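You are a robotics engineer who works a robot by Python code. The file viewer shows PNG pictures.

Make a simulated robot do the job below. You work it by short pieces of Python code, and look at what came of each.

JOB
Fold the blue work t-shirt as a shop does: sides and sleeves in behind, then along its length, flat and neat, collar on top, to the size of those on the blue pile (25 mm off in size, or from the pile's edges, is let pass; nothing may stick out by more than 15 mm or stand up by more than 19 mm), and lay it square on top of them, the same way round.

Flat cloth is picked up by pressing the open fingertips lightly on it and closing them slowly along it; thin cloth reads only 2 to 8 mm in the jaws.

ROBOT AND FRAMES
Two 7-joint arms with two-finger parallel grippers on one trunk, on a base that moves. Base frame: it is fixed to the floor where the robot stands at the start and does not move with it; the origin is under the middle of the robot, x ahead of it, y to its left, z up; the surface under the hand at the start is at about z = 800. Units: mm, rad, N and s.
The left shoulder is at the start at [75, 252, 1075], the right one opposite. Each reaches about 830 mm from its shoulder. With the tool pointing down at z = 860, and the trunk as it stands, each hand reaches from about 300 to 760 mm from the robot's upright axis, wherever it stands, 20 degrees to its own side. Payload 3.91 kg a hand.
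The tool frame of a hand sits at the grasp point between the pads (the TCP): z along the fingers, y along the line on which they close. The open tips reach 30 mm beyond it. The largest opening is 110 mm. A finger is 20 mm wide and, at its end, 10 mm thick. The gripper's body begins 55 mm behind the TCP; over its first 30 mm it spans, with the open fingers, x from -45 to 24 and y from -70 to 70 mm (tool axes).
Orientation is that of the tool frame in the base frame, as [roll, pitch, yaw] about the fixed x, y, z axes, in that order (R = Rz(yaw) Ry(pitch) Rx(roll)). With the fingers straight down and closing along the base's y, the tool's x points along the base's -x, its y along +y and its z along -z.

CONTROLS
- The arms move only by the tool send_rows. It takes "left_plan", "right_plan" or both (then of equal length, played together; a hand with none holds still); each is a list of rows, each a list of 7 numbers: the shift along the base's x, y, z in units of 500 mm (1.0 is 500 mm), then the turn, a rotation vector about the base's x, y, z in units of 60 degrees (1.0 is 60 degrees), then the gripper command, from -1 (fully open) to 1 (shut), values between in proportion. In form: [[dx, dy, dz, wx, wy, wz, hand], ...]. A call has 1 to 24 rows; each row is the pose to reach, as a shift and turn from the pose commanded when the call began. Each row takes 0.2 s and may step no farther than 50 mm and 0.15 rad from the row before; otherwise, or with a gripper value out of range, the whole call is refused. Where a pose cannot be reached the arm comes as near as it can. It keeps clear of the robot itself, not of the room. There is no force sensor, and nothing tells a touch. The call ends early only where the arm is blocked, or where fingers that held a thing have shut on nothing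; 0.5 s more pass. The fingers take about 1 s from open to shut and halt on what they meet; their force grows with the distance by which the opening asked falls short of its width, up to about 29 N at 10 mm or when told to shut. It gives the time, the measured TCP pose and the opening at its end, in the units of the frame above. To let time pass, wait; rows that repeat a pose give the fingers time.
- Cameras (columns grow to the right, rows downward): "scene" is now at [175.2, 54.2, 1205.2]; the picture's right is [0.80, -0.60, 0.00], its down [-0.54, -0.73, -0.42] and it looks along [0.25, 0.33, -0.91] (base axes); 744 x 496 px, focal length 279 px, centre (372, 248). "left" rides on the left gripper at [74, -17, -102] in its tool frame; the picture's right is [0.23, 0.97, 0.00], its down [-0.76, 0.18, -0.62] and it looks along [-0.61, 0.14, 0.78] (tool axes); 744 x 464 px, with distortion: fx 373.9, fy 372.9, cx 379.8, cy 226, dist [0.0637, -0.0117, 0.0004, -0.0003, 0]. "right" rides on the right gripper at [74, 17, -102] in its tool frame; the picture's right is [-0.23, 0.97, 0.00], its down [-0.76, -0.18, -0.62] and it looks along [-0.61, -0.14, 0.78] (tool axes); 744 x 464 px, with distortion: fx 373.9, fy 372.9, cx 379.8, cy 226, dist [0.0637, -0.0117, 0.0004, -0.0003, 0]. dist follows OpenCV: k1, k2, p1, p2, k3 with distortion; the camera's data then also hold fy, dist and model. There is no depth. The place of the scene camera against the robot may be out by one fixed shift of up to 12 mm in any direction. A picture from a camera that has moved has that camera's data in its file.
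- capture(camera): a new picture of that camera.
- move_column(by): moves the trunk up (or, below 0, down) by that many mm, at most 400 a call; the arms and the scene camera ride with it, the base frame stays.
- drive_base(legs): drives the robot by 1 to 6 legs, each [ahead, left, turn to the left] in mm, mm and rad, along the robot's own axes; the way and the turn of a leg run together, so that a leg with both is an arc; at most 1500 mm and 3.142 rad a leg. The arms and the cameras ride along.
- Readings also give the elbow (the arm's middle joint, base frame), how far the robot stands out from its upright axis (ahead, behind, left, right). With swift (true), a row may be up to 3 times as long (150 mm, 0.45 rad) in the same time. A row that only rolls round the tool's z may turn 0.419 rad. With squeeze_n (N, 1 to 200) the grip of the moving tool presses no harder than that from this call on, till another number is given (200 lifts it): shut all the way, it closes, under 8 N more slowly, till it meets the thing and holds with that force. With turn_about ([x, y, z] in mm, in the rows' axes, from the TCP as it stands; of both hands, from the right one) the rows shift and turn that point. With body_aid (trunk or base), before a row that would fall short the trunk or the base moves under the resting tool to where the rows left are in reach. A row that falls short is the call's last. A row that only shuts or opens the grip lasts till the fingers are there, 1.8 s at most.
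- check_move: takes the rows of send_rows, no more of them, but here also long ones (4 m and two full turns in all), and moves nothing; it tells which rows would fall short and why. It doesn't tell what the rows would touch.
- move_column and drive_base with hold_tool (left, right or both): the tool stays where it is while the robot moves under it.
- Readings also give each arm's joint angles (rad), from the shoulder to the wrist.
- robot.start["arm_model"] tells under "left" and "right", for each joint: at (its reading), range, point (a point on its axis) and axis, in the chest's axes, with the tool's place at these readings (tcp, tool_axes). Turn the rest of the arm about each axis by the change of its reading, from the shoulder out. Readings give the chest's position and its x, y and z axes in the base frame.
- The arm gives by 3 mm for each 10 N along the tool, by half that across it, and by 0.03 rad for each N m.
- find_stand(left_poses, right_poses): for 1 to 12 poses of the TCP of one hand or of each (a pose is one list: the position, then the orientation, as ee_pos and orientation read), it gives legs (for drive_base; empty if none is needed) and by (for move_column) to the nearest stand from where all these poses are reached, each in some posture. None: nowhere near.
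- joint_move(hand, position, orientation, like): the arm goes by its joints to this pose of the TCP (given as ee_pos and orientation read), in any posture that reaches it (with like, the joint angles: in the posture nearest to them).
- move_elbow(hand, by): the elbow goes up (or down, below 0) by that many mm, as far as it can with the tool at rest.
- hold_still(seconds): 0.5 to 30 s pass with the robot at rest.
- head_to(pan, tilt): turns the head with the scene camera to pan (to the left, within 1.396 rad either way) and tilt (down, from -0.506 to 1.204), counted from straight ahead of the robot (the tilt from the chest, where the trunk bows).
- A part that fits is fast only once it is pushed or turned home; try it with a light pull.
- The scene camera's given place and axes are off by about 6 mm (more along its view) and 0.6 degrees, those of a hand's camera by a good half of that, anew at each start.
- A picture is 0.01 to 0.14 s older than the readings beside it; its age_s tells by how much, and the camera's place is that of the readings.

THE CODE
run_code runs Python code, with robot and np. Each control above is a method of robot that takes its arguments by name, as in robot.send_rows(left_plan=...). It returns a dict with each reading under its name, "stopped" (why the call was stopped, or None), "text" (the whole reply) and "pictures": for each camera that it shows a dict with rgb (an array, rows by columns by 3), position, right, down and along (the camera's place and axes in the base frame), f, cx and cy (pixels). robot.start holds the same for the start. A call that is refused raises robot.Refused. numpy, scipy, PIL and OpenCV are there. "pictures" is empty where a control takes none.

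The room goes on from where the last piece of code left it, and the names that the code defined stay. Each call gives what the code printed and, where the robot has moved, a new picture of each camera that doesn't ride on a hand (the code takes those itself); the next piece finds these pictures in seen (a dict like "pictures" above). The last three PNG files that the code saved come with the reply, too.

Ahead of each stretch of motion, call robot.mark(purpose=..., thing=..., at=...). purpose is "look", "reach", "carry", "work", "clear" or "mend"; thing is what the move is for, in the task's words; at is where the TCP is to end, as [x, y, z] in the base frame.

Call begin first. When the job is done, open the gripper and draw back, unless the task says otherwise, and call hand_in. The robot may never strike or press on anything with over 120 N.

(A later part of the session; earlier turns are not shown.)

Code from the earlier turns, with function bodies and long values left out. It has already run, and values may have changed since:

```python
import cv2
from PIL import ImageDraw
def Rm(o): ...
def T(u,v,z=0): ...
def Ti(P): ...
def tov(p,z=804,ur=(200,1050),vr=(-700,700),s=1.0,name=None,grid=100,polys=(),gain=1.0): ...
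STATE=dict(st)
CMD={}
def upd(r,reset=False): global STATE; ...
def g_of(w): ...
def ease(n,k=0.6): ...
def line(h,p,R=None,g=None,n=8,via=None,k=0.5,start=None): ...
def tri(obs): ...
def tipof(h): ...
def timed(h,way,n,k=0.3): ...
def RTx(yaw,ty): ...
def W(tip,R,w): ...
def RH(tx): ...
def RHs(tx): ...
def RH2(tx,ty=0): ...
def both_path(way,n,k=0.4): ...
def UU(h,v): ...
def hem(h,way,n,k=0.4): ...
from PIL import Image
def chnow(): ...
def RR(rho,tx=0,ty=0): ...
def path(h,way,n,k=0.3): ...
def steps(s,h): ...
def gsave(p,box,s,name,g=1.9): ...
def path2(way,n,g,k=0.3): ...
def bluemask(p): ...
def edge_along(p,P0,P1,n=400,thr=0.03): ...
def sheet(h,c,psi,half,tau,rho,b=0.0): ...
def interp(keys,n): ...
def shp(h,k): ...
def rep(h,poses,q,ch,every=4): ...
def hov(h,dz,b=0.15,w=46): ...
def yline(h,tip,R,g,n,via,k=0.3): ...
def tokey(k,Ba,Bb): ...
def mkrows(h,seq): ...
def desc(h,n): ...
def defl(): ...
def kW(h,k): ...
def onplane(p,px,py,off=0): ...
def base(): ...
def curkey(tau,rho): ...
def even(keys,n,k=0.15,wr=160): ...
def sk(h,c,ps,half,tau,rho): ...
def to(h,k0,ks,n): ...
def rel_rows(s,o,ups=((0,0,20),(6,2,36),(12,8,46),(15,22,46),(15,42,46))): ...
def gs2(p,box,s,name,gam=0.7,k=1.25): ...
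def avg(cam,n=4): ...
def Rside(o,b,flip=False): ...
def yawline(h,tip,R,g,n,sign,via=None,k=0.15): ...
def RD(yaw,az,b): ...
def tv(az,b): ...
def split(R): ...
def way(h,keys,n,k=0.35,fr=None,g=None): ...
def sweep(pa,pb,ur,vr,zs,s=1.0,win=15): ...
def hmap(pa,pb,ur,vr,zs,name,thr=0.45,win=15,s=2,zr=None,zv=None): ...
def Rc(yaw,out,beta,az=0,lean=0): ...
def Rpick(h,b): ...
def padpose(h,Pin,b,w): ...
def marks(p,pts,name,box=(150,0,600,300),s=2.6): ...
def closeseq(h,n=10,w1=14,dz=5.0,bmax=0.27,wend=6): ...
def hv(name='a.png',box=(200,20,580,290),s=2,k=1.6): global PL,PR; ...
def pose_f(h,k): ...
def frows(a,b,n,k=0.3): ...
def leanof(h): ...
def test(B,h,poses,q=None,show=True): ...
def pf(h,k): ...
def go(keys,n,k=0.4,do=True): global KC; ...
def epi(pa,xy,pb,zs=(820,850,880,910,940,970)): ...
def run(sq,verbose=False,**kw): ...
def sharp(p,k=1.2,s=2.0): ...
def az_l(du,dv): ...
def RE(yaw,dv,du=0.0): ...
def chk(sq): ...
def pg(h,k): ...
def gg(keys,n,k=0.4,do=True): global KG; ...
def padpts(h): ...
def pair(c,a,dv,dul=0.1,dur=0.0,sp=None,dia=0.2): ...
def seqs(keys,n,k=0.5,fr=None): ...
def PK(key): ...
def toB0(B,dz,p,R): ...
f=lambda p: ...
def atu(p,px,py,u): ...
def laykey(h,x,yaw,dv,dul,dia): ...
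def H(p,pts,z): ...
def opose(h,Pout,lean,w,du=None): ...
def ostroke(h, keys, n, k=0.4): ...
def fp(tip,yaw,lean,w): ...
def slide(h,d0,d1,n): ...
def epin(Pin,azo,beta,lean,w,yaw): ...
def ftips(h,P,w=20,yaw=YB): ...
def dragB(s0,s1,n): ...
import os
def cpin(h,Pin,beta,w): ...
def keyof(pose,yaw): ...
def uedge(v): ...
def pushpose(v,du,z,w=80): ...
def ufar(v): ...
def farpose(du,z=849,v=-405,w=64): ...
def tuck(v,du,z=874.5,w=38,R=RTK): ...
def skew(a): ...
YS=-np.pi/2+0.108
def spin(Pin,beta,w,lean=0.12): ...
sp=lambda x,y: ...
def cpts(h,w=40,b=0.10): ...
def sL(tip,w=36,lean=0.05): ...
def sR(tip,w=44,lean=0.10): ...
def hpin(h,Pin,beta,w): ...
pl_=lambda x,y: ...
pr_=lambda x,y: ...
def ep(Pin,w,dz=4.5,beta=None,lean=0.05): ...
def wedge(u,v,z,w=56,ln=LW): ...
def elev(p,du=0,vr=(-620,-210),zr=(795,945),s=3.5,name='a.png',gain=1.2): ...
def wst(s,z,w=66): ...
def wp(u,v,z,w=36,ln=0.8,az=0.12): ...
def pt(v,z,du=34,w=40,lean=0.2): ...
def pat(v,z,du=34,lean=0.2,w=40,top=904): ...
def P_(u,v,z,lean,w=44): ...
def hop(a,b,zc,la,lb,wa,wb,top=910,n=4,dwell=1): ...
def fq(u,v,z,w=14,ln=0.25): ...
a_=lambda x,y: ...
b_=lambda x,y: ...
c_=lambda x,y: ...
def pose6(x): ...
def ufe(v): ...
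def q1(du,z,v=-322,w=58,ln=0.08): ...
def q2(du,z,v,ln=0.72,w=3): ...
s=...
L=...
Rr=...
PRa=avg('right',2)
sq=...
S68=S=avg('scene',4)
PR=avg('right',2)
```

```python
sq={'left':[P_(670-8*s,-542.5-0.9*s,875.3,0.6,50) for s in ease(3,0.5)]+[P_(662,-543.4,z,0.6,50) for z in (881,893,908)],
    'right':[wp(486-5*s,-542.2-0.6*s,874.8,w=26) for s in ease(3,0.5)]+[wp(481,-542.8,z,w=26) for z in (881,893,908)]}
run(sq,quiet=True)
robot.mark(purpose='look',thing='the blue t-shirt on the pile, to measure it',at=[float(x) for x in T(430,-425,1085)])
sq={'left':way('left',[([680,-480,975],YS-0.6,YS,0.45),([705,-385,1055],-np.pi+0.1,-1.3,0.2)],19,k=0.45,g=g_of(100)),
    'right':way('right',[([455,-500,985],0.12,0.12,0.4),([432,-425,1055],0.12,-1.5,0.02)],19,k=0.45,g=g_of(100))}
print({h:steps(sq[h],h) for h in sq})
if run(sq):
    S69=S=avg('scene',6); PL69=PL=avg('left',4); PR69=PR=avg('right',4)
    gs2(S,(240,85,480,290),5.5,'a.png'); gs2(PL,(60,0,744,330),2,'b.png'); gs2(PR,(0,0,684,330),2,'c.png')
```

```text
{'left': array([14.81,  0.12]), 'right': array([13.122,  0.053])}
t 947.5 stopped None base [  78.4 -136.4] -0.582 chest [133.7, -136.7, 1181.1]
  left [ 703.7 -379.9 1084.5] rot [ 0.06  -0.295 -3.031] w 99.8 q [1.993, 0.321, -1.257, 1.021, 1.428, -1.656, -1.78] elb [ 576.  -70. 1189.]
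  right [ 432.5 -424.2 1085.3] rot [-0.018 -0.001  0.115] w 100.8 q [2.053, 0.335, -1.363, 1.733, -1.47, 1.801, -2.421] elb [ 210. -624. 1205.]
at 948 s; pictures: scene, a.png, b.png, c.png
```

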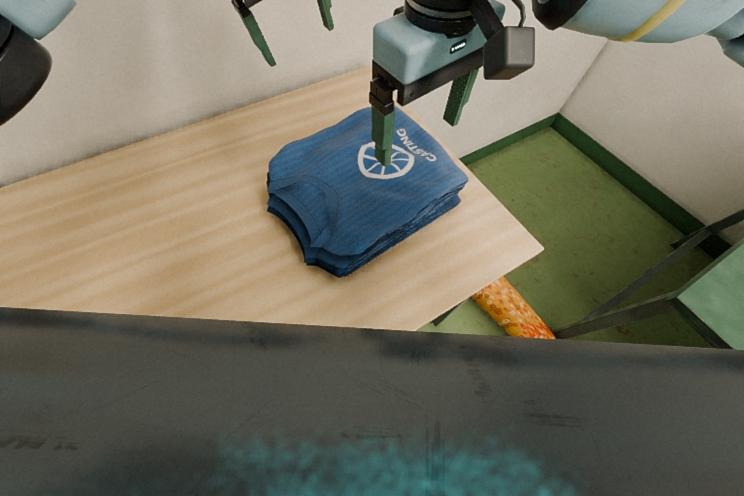

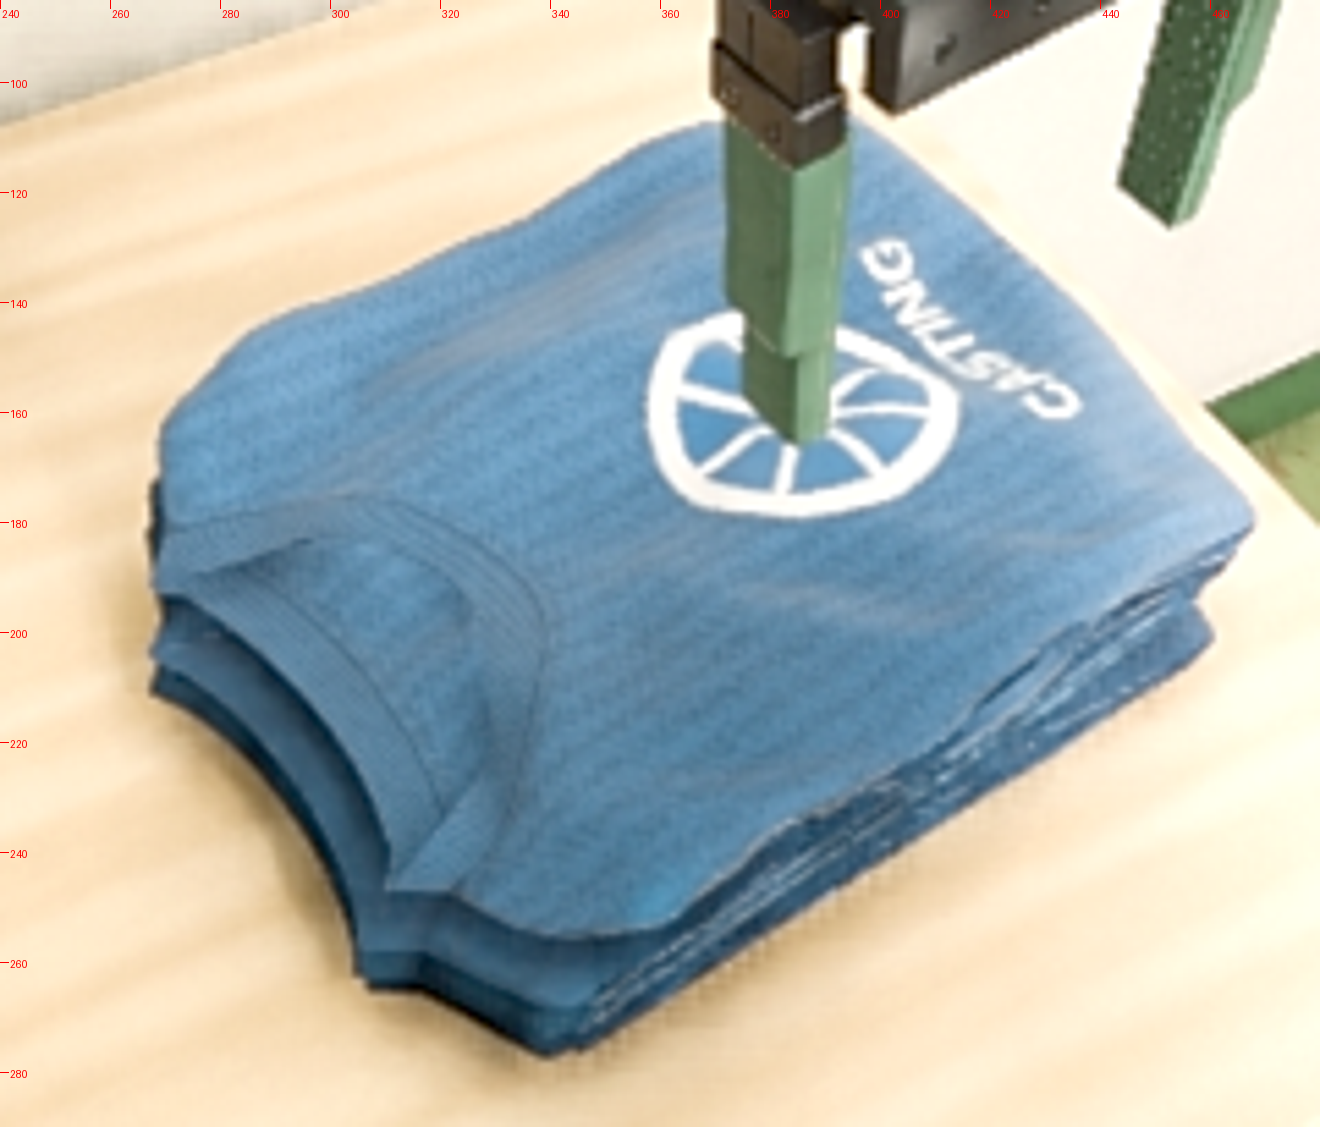

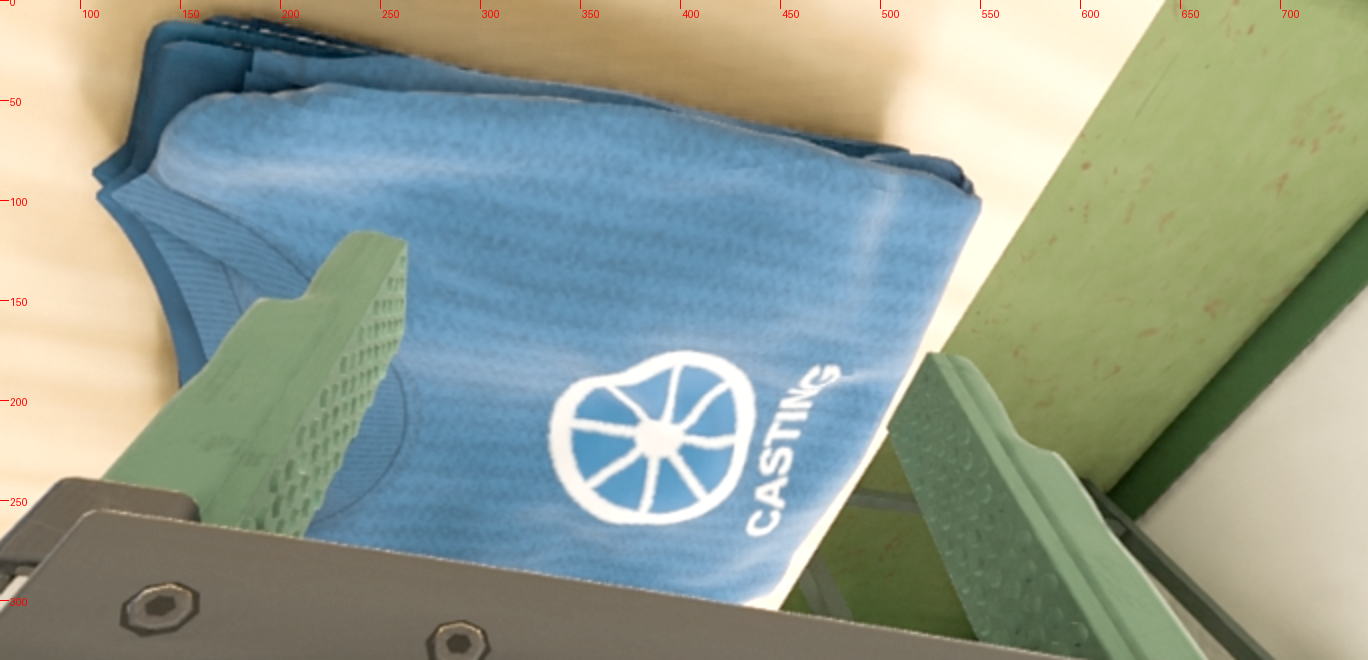

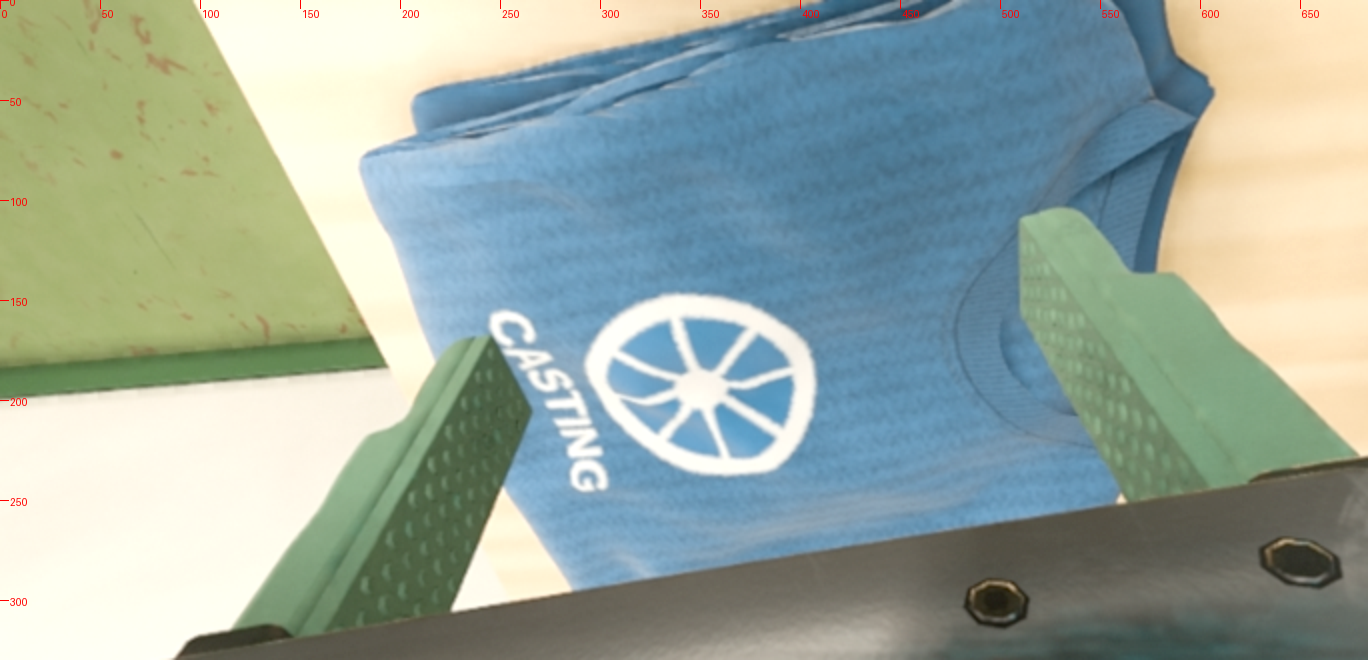

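```python
top=[(409,-300),(445,-589),(ufe(-557),-557),(682.4,-268.5),(611,-222),(466,-240),(409,-284),(409,-300)]
tov(PL,z=874,ur=(370,760),vr=(-640,-180),s=2.0,name='a.png',grid=50,polys=[top],gain=1.15)
tov(PR,z=874,ur=(370,760),vr=(-640,-180),s=2.0,name='b.png',grid=50,polys=[top],gain=1.15)
Image.fromarray(np.hstack([np.array(Image.open('a.png')),np.array(Image.open('b.png'))])).save('c.png'); os.remove('b.png'); os.remove('a.png')
print(Ti(PL['position']),Ti(PR['position']))
print('logo',tri([(PL,*pl_(660,437)),(PR,*pr_(703,389))]))
print('C',tri([(PL,*pl_(764,522)),(PR,*pr_(510,325)),(S,*sp(1058,405))]))
print('G',tri([(PL,*pl_(824,375)),(PR,*pr_(588,478)),(S,*sp(884,258))]))
print('logo top',tri([(PL,*pl_(550,430)),(PR,*pr_(815,385)),(S,*sp(648,410))]))
print('collar front',tri([(PL,*pl_(407,425)),(PR,*pr_(957,330)),(S,*sp(543,610))]))
print('far tip',tri([(PL,*pl_(110,197)),(S,*sp(152,590))]))
print('near tip',tri([(PR,*pr_(1193,119)),(S,*sp(388,888))]))
print('near fold corner',tri([(PR,*pr_(361,160)),(S,*sp(1254,520))]))
print('far fold corner',H(PL,[pl_(981,201),pl_(972,185),pl_(950,160)],880),H(PL,[pl_(981,201),pl_(972,185),pl_(950,160)],870))
```

```text
[ 765.011 -335.79  1179.625] [ 360.612 -411.825 1185.088]
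logo (array([ 562.3, -470.7,  884.4]), [array([-3.8, -0.6]), array([-3.7,  1.7])])
C (array([ 517.1, -550.3,  887. ]), [array([-4. , -1.6]), array([-3. ,  1.6]), array([ 0.7, -0.7])])
G (array([ 615.1, -540.4,  883.1]), [array([-5.3, -2. ]), array([-1.8,  2.2]), array([ 1.3, -0.6])])
logo top (array([ 566. , -412.3,  898.3]), [array([-2.4,  0.1]), array([ 1.2, 10. ]), array([3. , 3.9])])
collar front (array([ 541.2, -348.5,  875.1]), [array([-4.7, -0.7]), array([-3.7, -4.6]), array([-0.5, -2.6])])
far tip (array([ 619.1, -235.3,  863.8]), [array([-3.5, -1.1]), array([ 1.1, -0.1])])
near tip (array([ 468.7, -256.3,  864.4]), [array([0.4, 1.1]), array([0.4, 0.3])])
near fold corner (array([ 443.8, -585.3,  876.4]), [array([1. , 0.5]), array([0.3, 0. ])])
far fold corner [(712, -579), (717, -570), (723, -553)] [(710, -587), (715, -578), (722, -561)]
at 948 s; pictures: c.png
```

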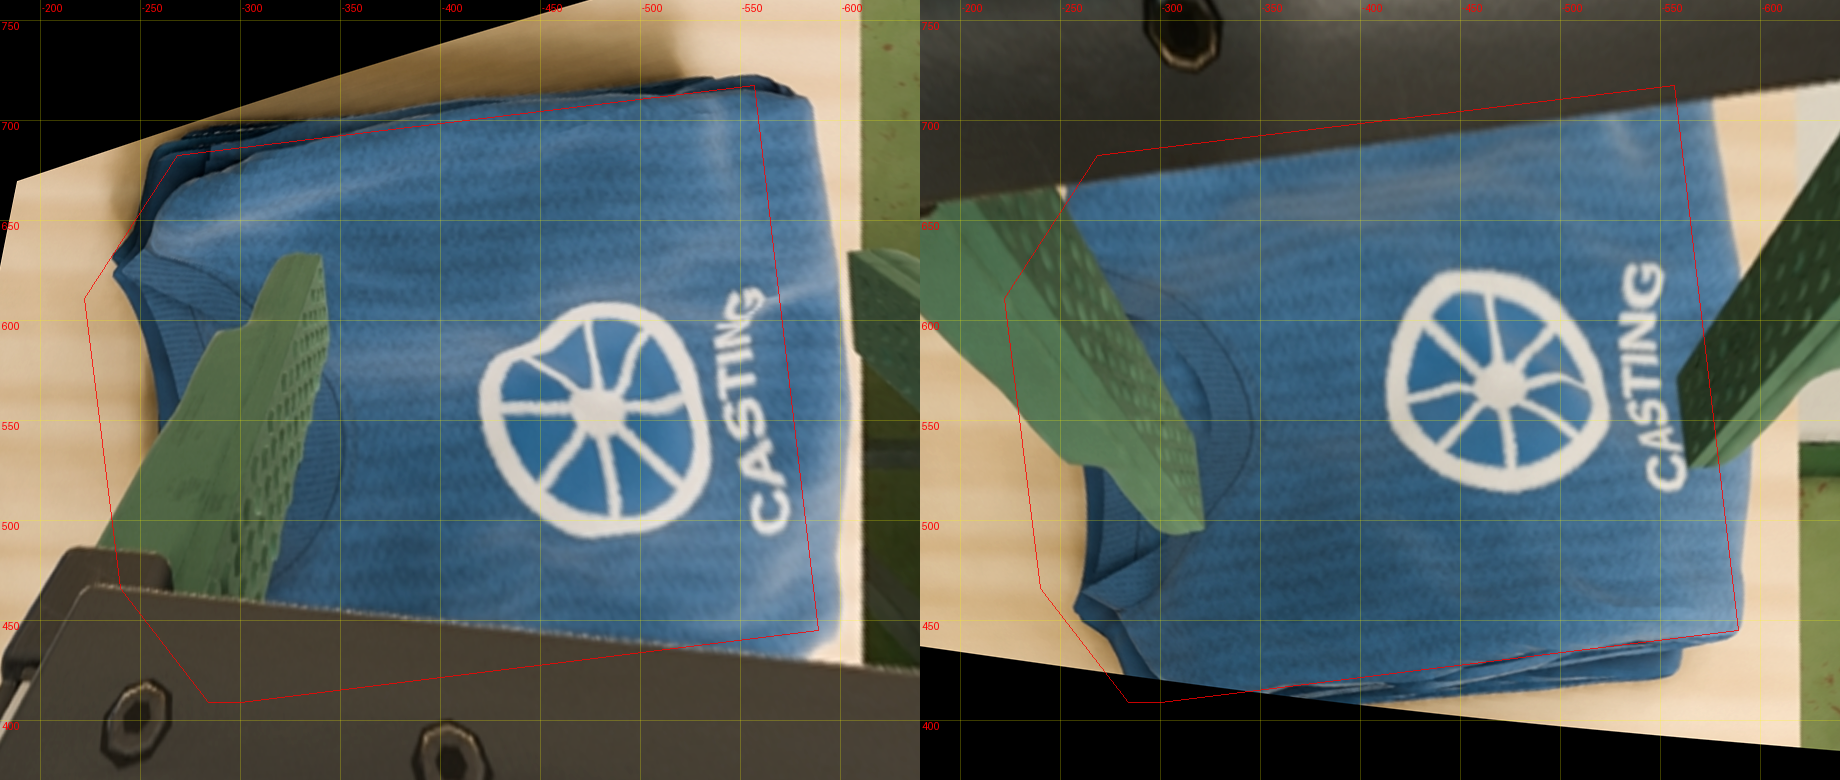

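```python
PLh=avg('left',10); PRh=avg('right',10)
def sweep2(pa,pb,ur,vr,zs,win=22,s1=1.5,s2=5):
    C=[]
    for z in zs:
        A=np.log(tov(pa,z=z,ur=ur,vr=vr).astype(np.float32).mean(2)+5); B=np.log(tov(pb,z=z,ur=ur,vr=vr).astype(np.float32).mean(2)+5)
        A=np.clip(cv2.GaussianBlur(A,(0,0),s1)-cv2.GaussianBlur(A,(0,0),s2),-.04,.04); B=np.clip(cv2.GaussianBlur(B,(0,0),s1)-cv2.GaussianBlur(B,(0,0),s2),-.04,.04)
        g=lambda x:cv2.GaussianBlur(x,(0,0),win/2)
        C.append(g(A*B)/np.sqrt(g(A*A)*g(B*B)+1e-12))
    C=np.array(C); return np.array(zs)[C.argmax(0)],C.max(0)
ur,vr=(430,720),(-600,-250); zs=np.arange(862,908,1.0)
best=None
for dv in (3,5,6,7,8,9,11):
    q=dict(PLh,position=PLh['position']+T(0,dv,0)); Z,Cc=sweep2(q,PRh,ur,vr,zs[::2]); m=Cc[60:240,110:330].mean(); print(dv,round(float(m),3))
    if best is None or m>best[0]: best=(m,dv)
q=dict(PLh,position=PLh['position']+T(0,best[1],0)); Z,Cc=sweep2(q,PRh,ur,vr,zs)
col=cv2.applyColorMap(np.clip((Z-865)/35*255,0,255).astype(np.uint8),cv2.COLORMAP_JET)[...,::-1].copy(); col[Cc<0.3]=40
I=Image.fromarray(col).resize((col.shape[1]*3,col.shape[0]*3),Image.NEAREST); D=ImageDraw.Draw(I)
for u in range(440,720,15):
    for v in range(-590,-250,15):
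        i,j=720-u,-250-v
        if Cc[i,j]>0.3: D.text((j*3-8,i*3-5),'%d'%Z[i,j],fill=(0,0,0))
for u in range(450,720,50): D.text((2,(720-u)*3-5),str(u),fill=(255,255,255))
for v in range(-550,-250,50): D.text(((-250-v)*3-8,2),str(v),fill=(255,255,255))
I.save('a.png')
```

```text
3 0.419
5 0.482
6 0.508
7 0.523
8 0.514
9 0.483
11 0.404
at 948 s; pictures: a.png
```

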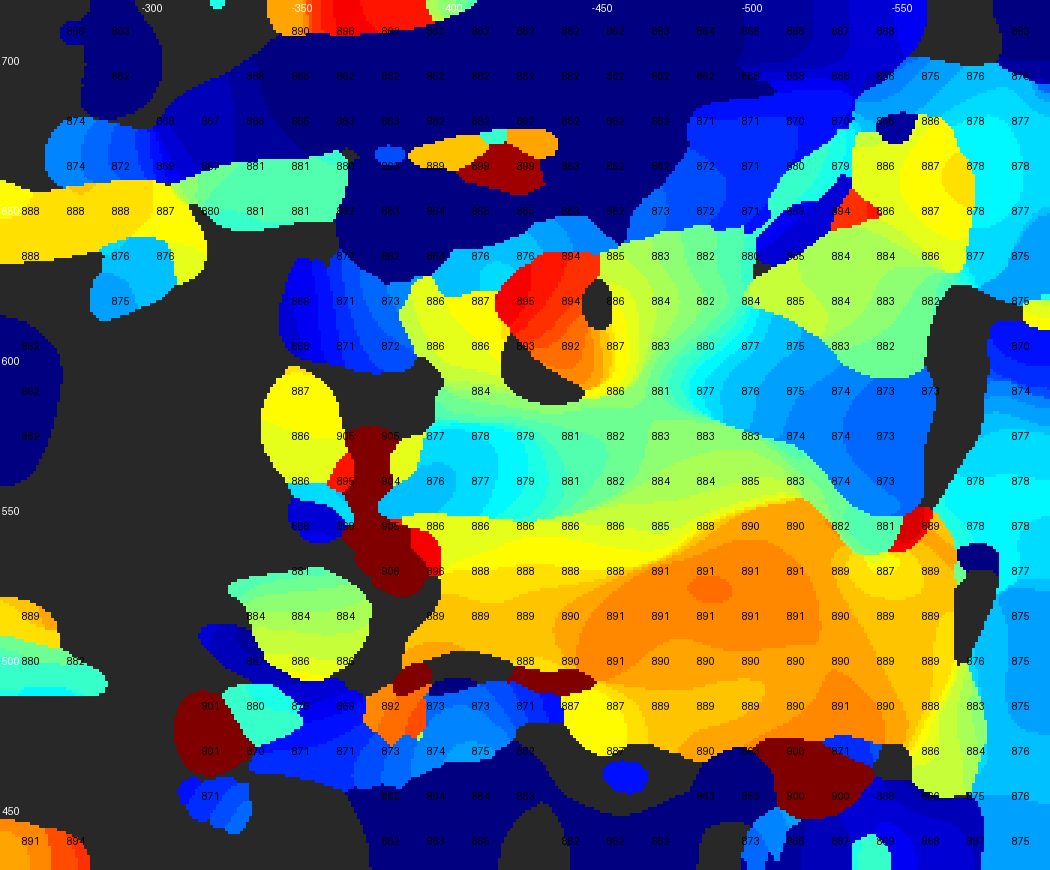

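```python
for h in('left','right'): CMD[h]=[np.array(STATE[h+'_ee_pos']),Rm(STATE[h+'_orientation']),CMD[h][2]]
s1=line('right',*wp(520,-474,910,w=40,ln=0.5),n=10,k=0.4)+[wp(521,-474,z,w=40,ln=0.5) for z in (898,886,877,873,872.5)]
def sv(z=907,az=0.36,ln=1.15): return fp([388,-405,z],az,ln,100)
s2=[wp(521,-474,z,w=40,ln=0.5) for z in (881,895,910)]
print(chk({'right':s1[::2]+[wp(450,-440,935,ln=0.8,az=0.25),sv()]}))
robot.mark(purpose='work',thing='swelling beside the print of the blue t-shirt, pressed flat',at=[float(x) for x in T(*s1[-1][0])])
if run({'right':s1},quiet=True):
    defl()
    run({'right':s2},quiet=True)
    s=way('right',[([455,-440,932],0.24,0.24,0.8),keyof(sv(),0.36)],12,k=0.45,g=g_of(100))
    robot.mark(purpose='look',thing='height of the blue t-shirt on the pile, from the side',at=[float(x) for x in T(*s[-1][0])])
    run({'right':s})
    PR70=PR=avg('right',4); print(Ti(PR['position'])); elev(PR,0,vr=(-610,-230),zr=(835,935),s=4,name='b.png')
    S70=S=avg('scene',6); gs2(S,(240,85,480,290),5.5,'a.png')
```

```text
every row is in reach
left defl [-0.4  0.3  0. ] pads [array([ 700.3, -336.6, 1045.4]), array([ 709.4, -434.1, 1064.8])]
right defl [ 0.4 -0.3  1.4] pads [array([ 523.9, -494.2,  874. ]), array([ 519.1, -454.6,  873.9])]
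t 955.1 stopped None base [  78.5 -136.5] -0.582 chest [133.7, -136.3, 1182.3]
  left [ 704.  -379.6 1084.3] rot [ 0.06  -0.295 -3.029] w 99.8 q [1.988, 0.323, -1.257, 1.021, 1.428, -1.655, -1.78] elb [ 576.  -70. 1190.]
  right [ 362.3 -415.2  918.4] rot [ 0.206 -1.138  0.325] w 99.8 q [0.934, 0.937, -1.141, 2.374, -2.848, 0.592, -2.527] elb [ -52. -656.  992.]
[ 244.936 -439.707  895.165]
at 955 s; pictures: scene, b.png, a.png
```

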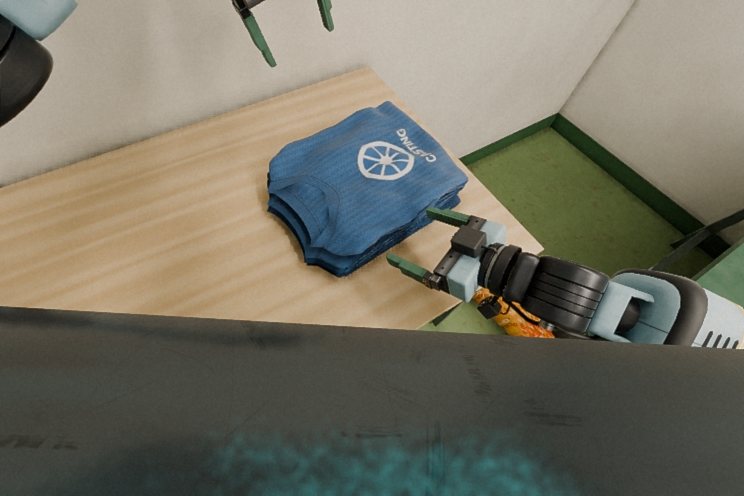

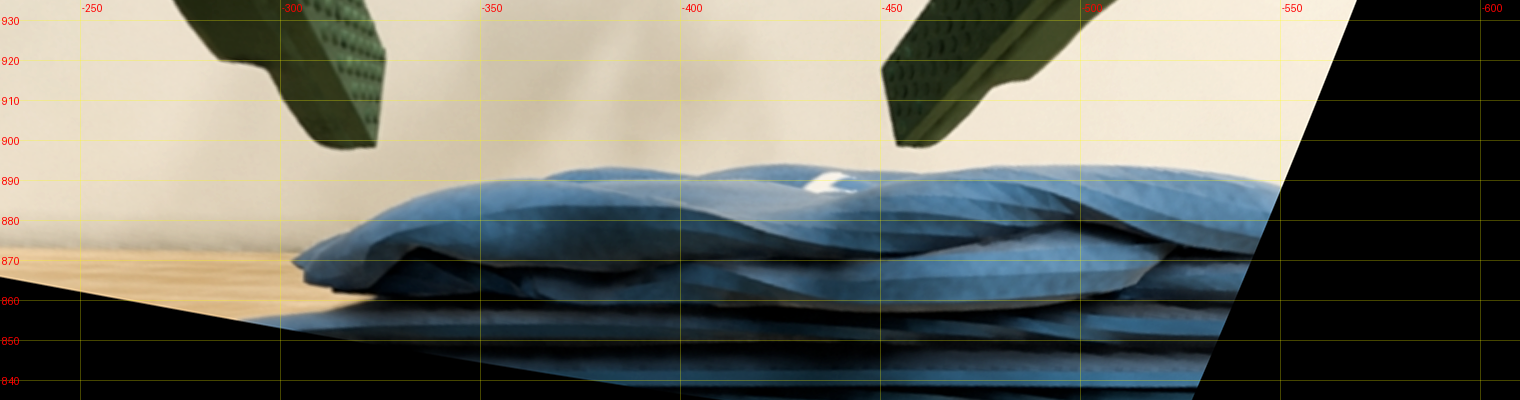

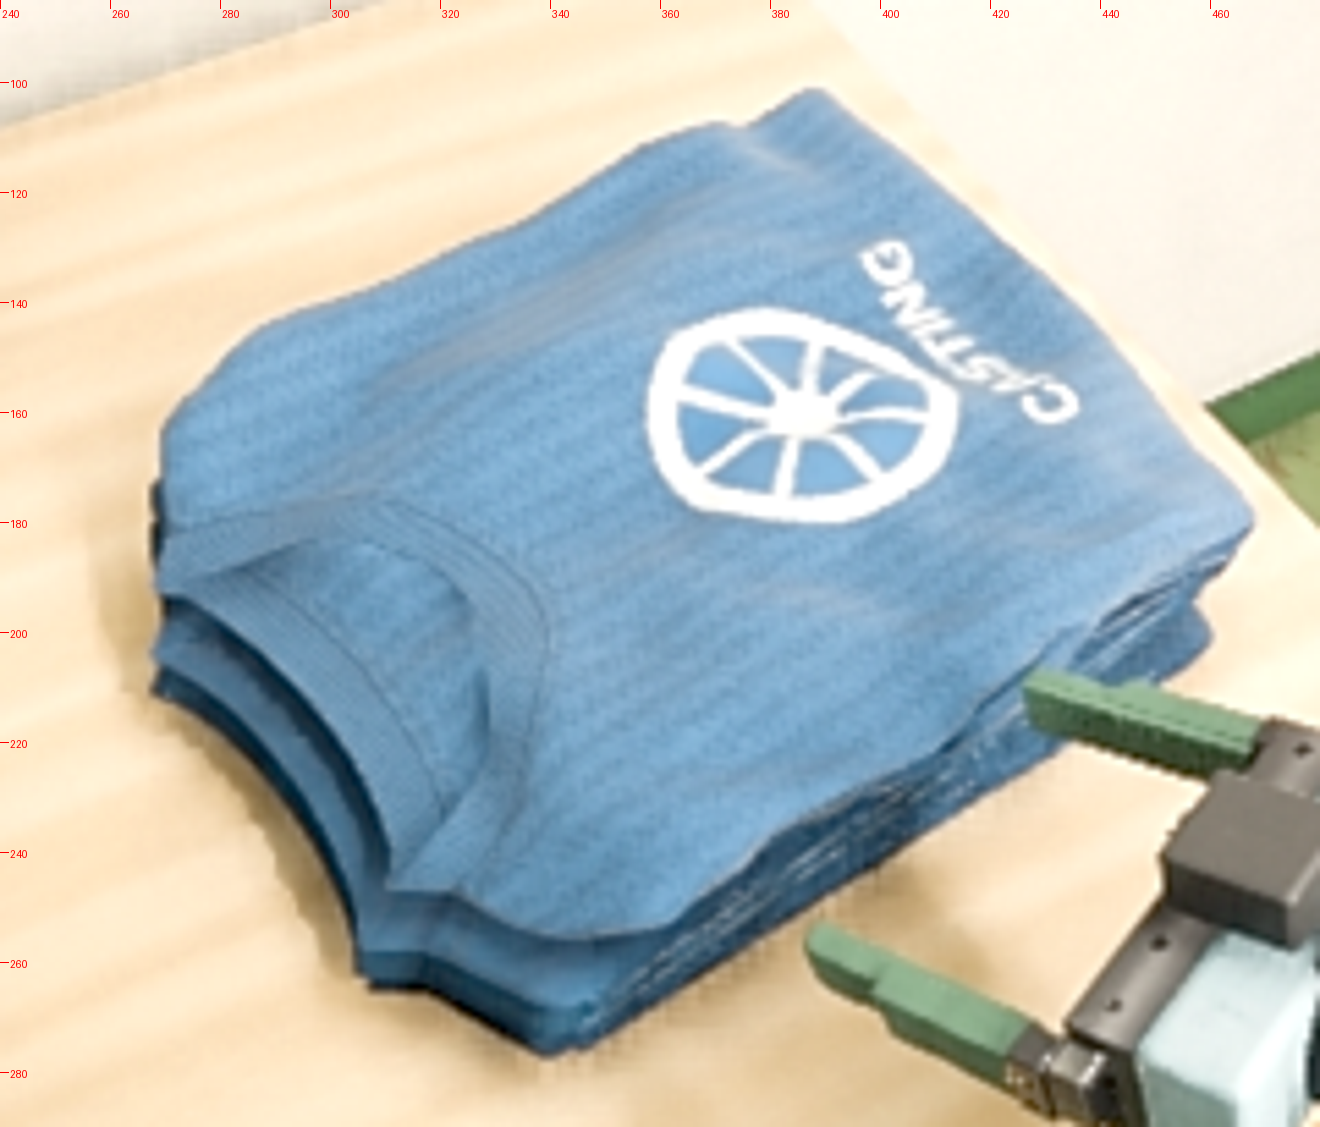

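```python
s=way('left',[([680,-335,965],YS-0.45,YS,0.14),keyof(P_(662,-312,912,0.12,22),YS)],16,k=0.45,g=g_of(22),fr=[0.65,1])
s+=[P_(661,-312,z,0.12,22) for z in (899,886,877,872.5,871.5)]
print(steps(s,'left'))
robot.mark(purpose='work',thing='highest places of the blue t-shirt, pressed flat',at=[float(x) for x in T(*s[-1][0])])
if run({'left':s},quiet=True):
    upd(robot.hold_still(seconds=1.5)); defl()
    PR=avg('right',2); elev(PR,0,vr=(-570,-270),zr=(850,915),s=5,name='a.png')
    run({'left':hop((661,-312),(655,-408),872.5,0.12,0.25,22,58,dwell=0)},quiet=True)
    upd(robot.hold_still(seconds=1.5)); defl()
    PR=avg('right',2); elev(PR,0,vr=(-570,-270),zr=(850,915),s=5,name='b.png')
    run({'left':hop((655,-408),(477,-500),872.5,0.25,0.22,58,52,n=7,dwell=0)},quiet=True)
    upd(robot.hold_still(seconds=2.5)); defl()
    PR=avg('right',2); elev(PR,0,vr=(-570,-270),zr=(850,915),s=5,name='c.png')
    Image.fromarray(np.vstack([np.array(Image.open(n)) for n in('a.png','b.png','c.png')])).save('c.png'); os.remove('a.png'); os.remove('b.png')
```

```text
[13.038  0.13 ]
left defl [-0.1  0.2  1. ] pads [array([ 649.7, -312.9,  872.5]), array([ 672. , -310.5,  872.5])]
right defl [-0.4 -0.6 -0.9] pads [array([ 405.3, -452.3,  906.3]), array([ 370. , -359. ,  905.9])]
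left defl [-0.  -0.5  3.9] pads [array([ 626.1, -411.5,  876.6]), array([ 683.5, -405.3,  876.3])]
right defl [-0.7 -0.2 -0.9] pads [array([ 405. , -451.7,  906.3]), array([ 369.5, -358.5,  905.9])]
left defl [-0.5  0.7  2.7] pads [array([ 450.7, -502.2,  875.3]), array([ 502.2, -496.5,  875.2])]
right defl [-0.5 -0.1 -0.6] pads [array([ 405.3, -451.7,  906.6]), array([ 369.7, -358.4,  906.2])]
at 972 s; pictures: scene, c.png
```

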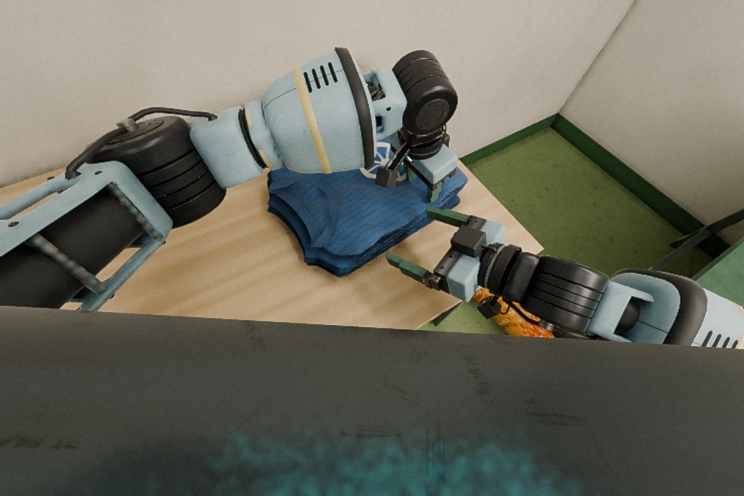

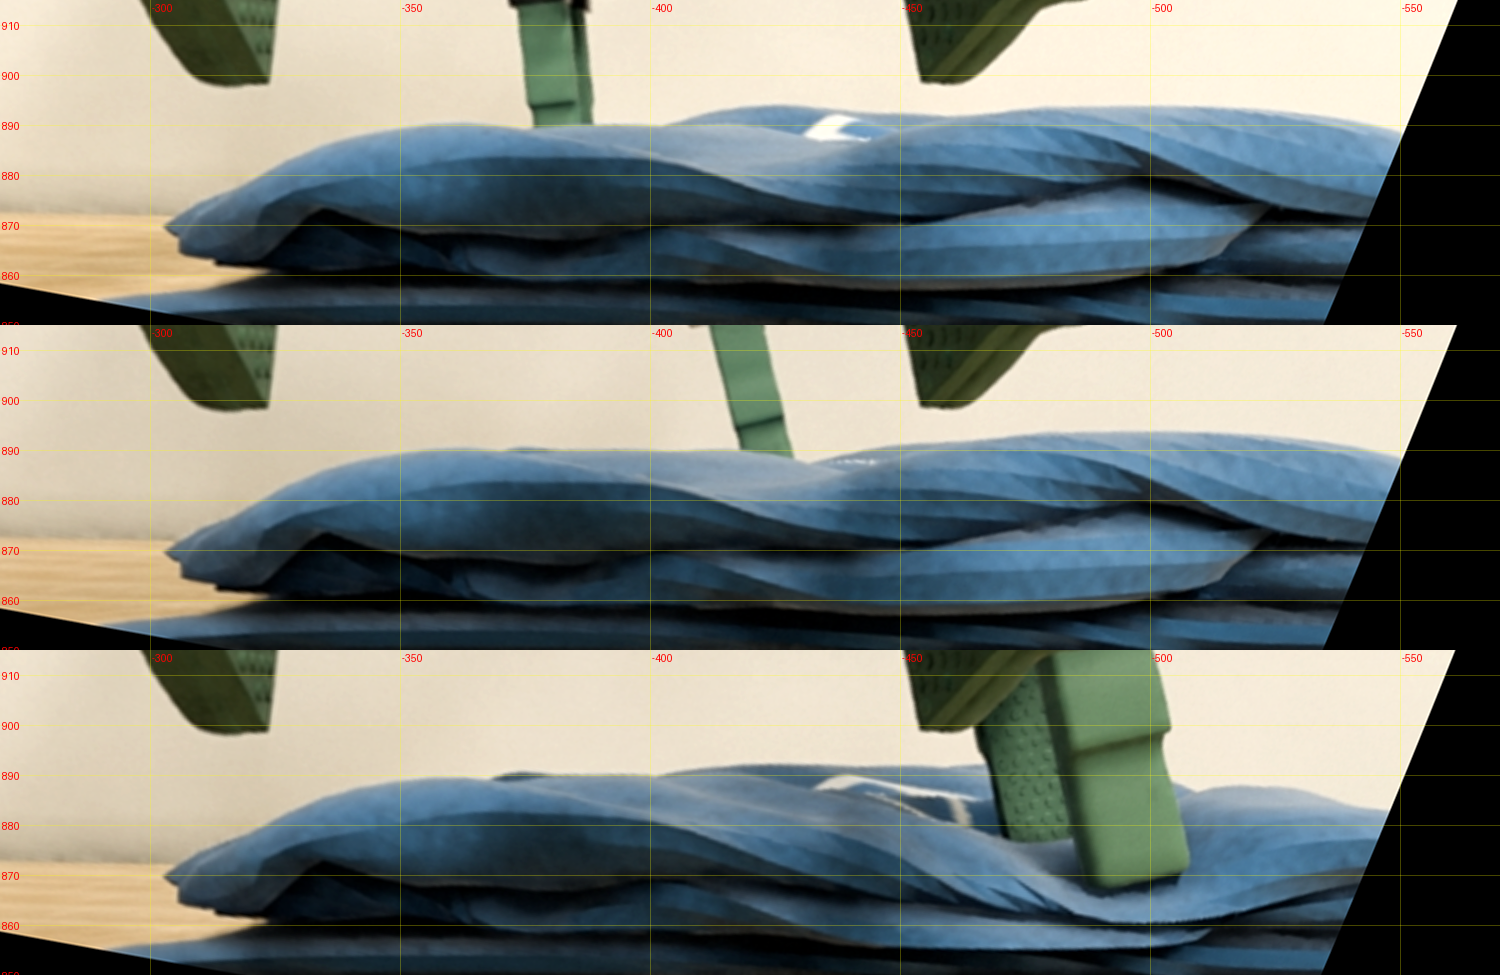

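```python
s=[P_(477,-500,z,0.22,52) for z in (880,893,910)]+[P_(477,-496,928,0.22,52),P_(477,-490,940,0.22,52)]
robot.mark(purpose='clear',thing='the blue t-shirt',at=[float(x) for x in T(*s[-1][0])])
run({'left':s},quiet=True)
PR=avg('right',6); print(Ti(PR['position'])); elev(PR,0,vr=(-570,-270),zr=(850,915),s=5,name='a.png')
PL=avg('left',3); print(Ti(PL['position'])); tov(PL,z=870,ur=(390,600),vr=(-620,-400),s=3.2,name='b.png',grid=25,polys=[top],gain=1.1)
```

```text
[ 245.02  -439.825  895.562]
[ 443.855 -397.96  1051.109]
at 974 s; pictures: scene, a.png, b.png
```

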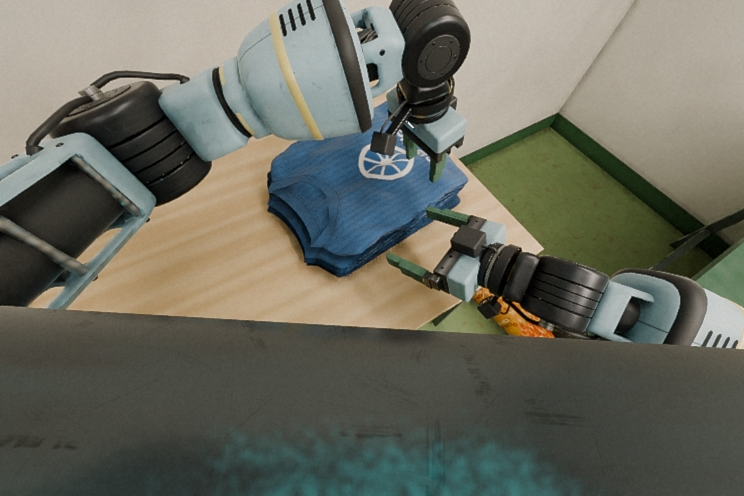

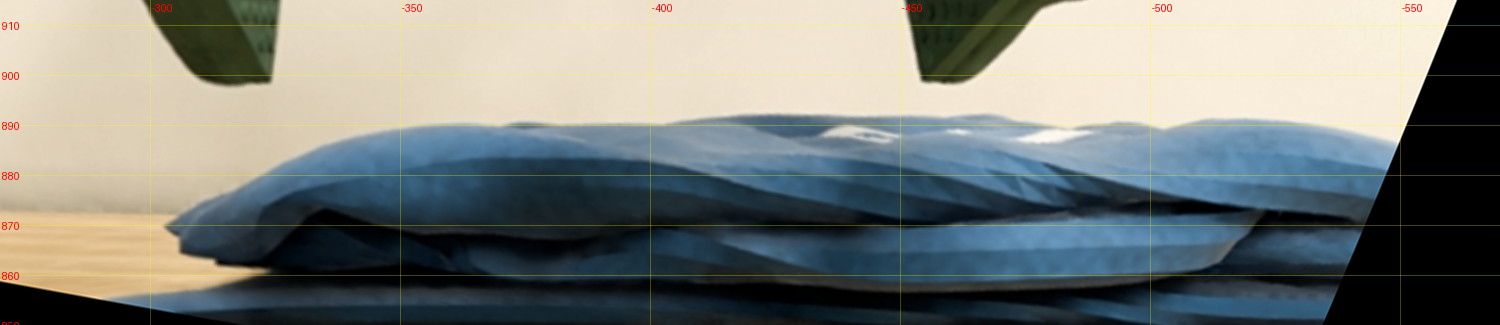

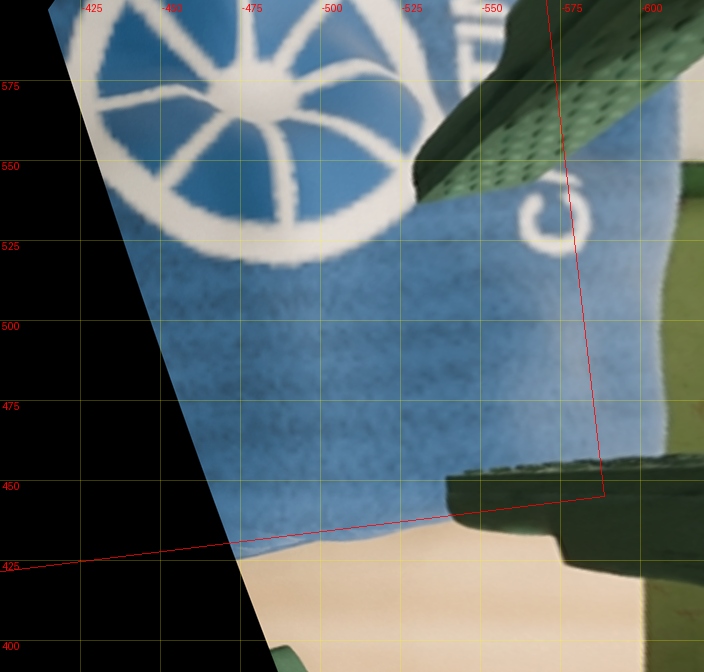

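```python
for h in('left','right'): CMD[h]=[np.array(STATE[h+'_ee_pos']),Rm(STATE[h+'_orientation']),CMD[h][2]]
sq={'left':way('left',[([600,-380,1020],YS,YS,0.16),([728,-262,1060],YS,YS,0.08)],15,k=0.5,g=-1.0),
    'right':way('right',[([378,-430,975],0.26,0.3,0.7),([385,-450,1050],0.14,0.14,0.12)],15,k=0.5,g=-1.0)}
print({h:steps(sq[h],h) for h in sq})
robot.mark(purpose='clear',thing='the blue t-shirt on the pile',at=[float(x) for x in T(*sq['left'][-1][0])])
if run(sq):
    S71=S=avg('scene',6); PL71=PL=avg('left',4); PR71=PR=avg('right',4); print(Ti(PL['position']),Ti(PR['position']))
    tov(PL,z=870,ur=(370,760),vr=(-640,-180),s=2.0,name='a.png',grid=50,polys=[top],gain=1.15)
    tov(PR,z=872,ur=(370,760),vr=(-640,-180),s=2.0,name='b.png',grid=50,polys=[top],gain=1.15)
    Image.fromarray(np.hstack([np.array(Image.open('a.png')),np.array(Image.open('b.png'))])).save('c.png'); os.remove('b.png')
    gs2(S,(240,85,480,290),5.5,'a.png'); gs2(PL,(150,0,550,300),3,'b.png')
```

```text
{'left': array([30.24 ,  0.012]), 'right': array([14.376,  0.092])}
t 977.1 stopped None base [  78.4 -136.4] -0.582 chest [133.8, -136.8, 1181.7]
  left [ 727.  -259.  1089.4] rot [-0.06  -0.067 -1.467] w 107.8 q [1.916, 0.579, -1.124, 1.25, 1.407, -1.869, -0.253] elb [ 595.   15. 1171.]
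  right [ 381.2 -450.2 1080.1] rot [ 0.005 -0.122  0.137] w 108.5 q [1.927, 0.534, -1.218, 2.019, -1.548, 1.799, -2.389] elb [ 157. -664. 1171.]
[ 696.612 -185.221 1182.177] [ 297.746 -442.38  1170.784]
at 977 s; pictures: scene, c.png, a.png, b.png
```

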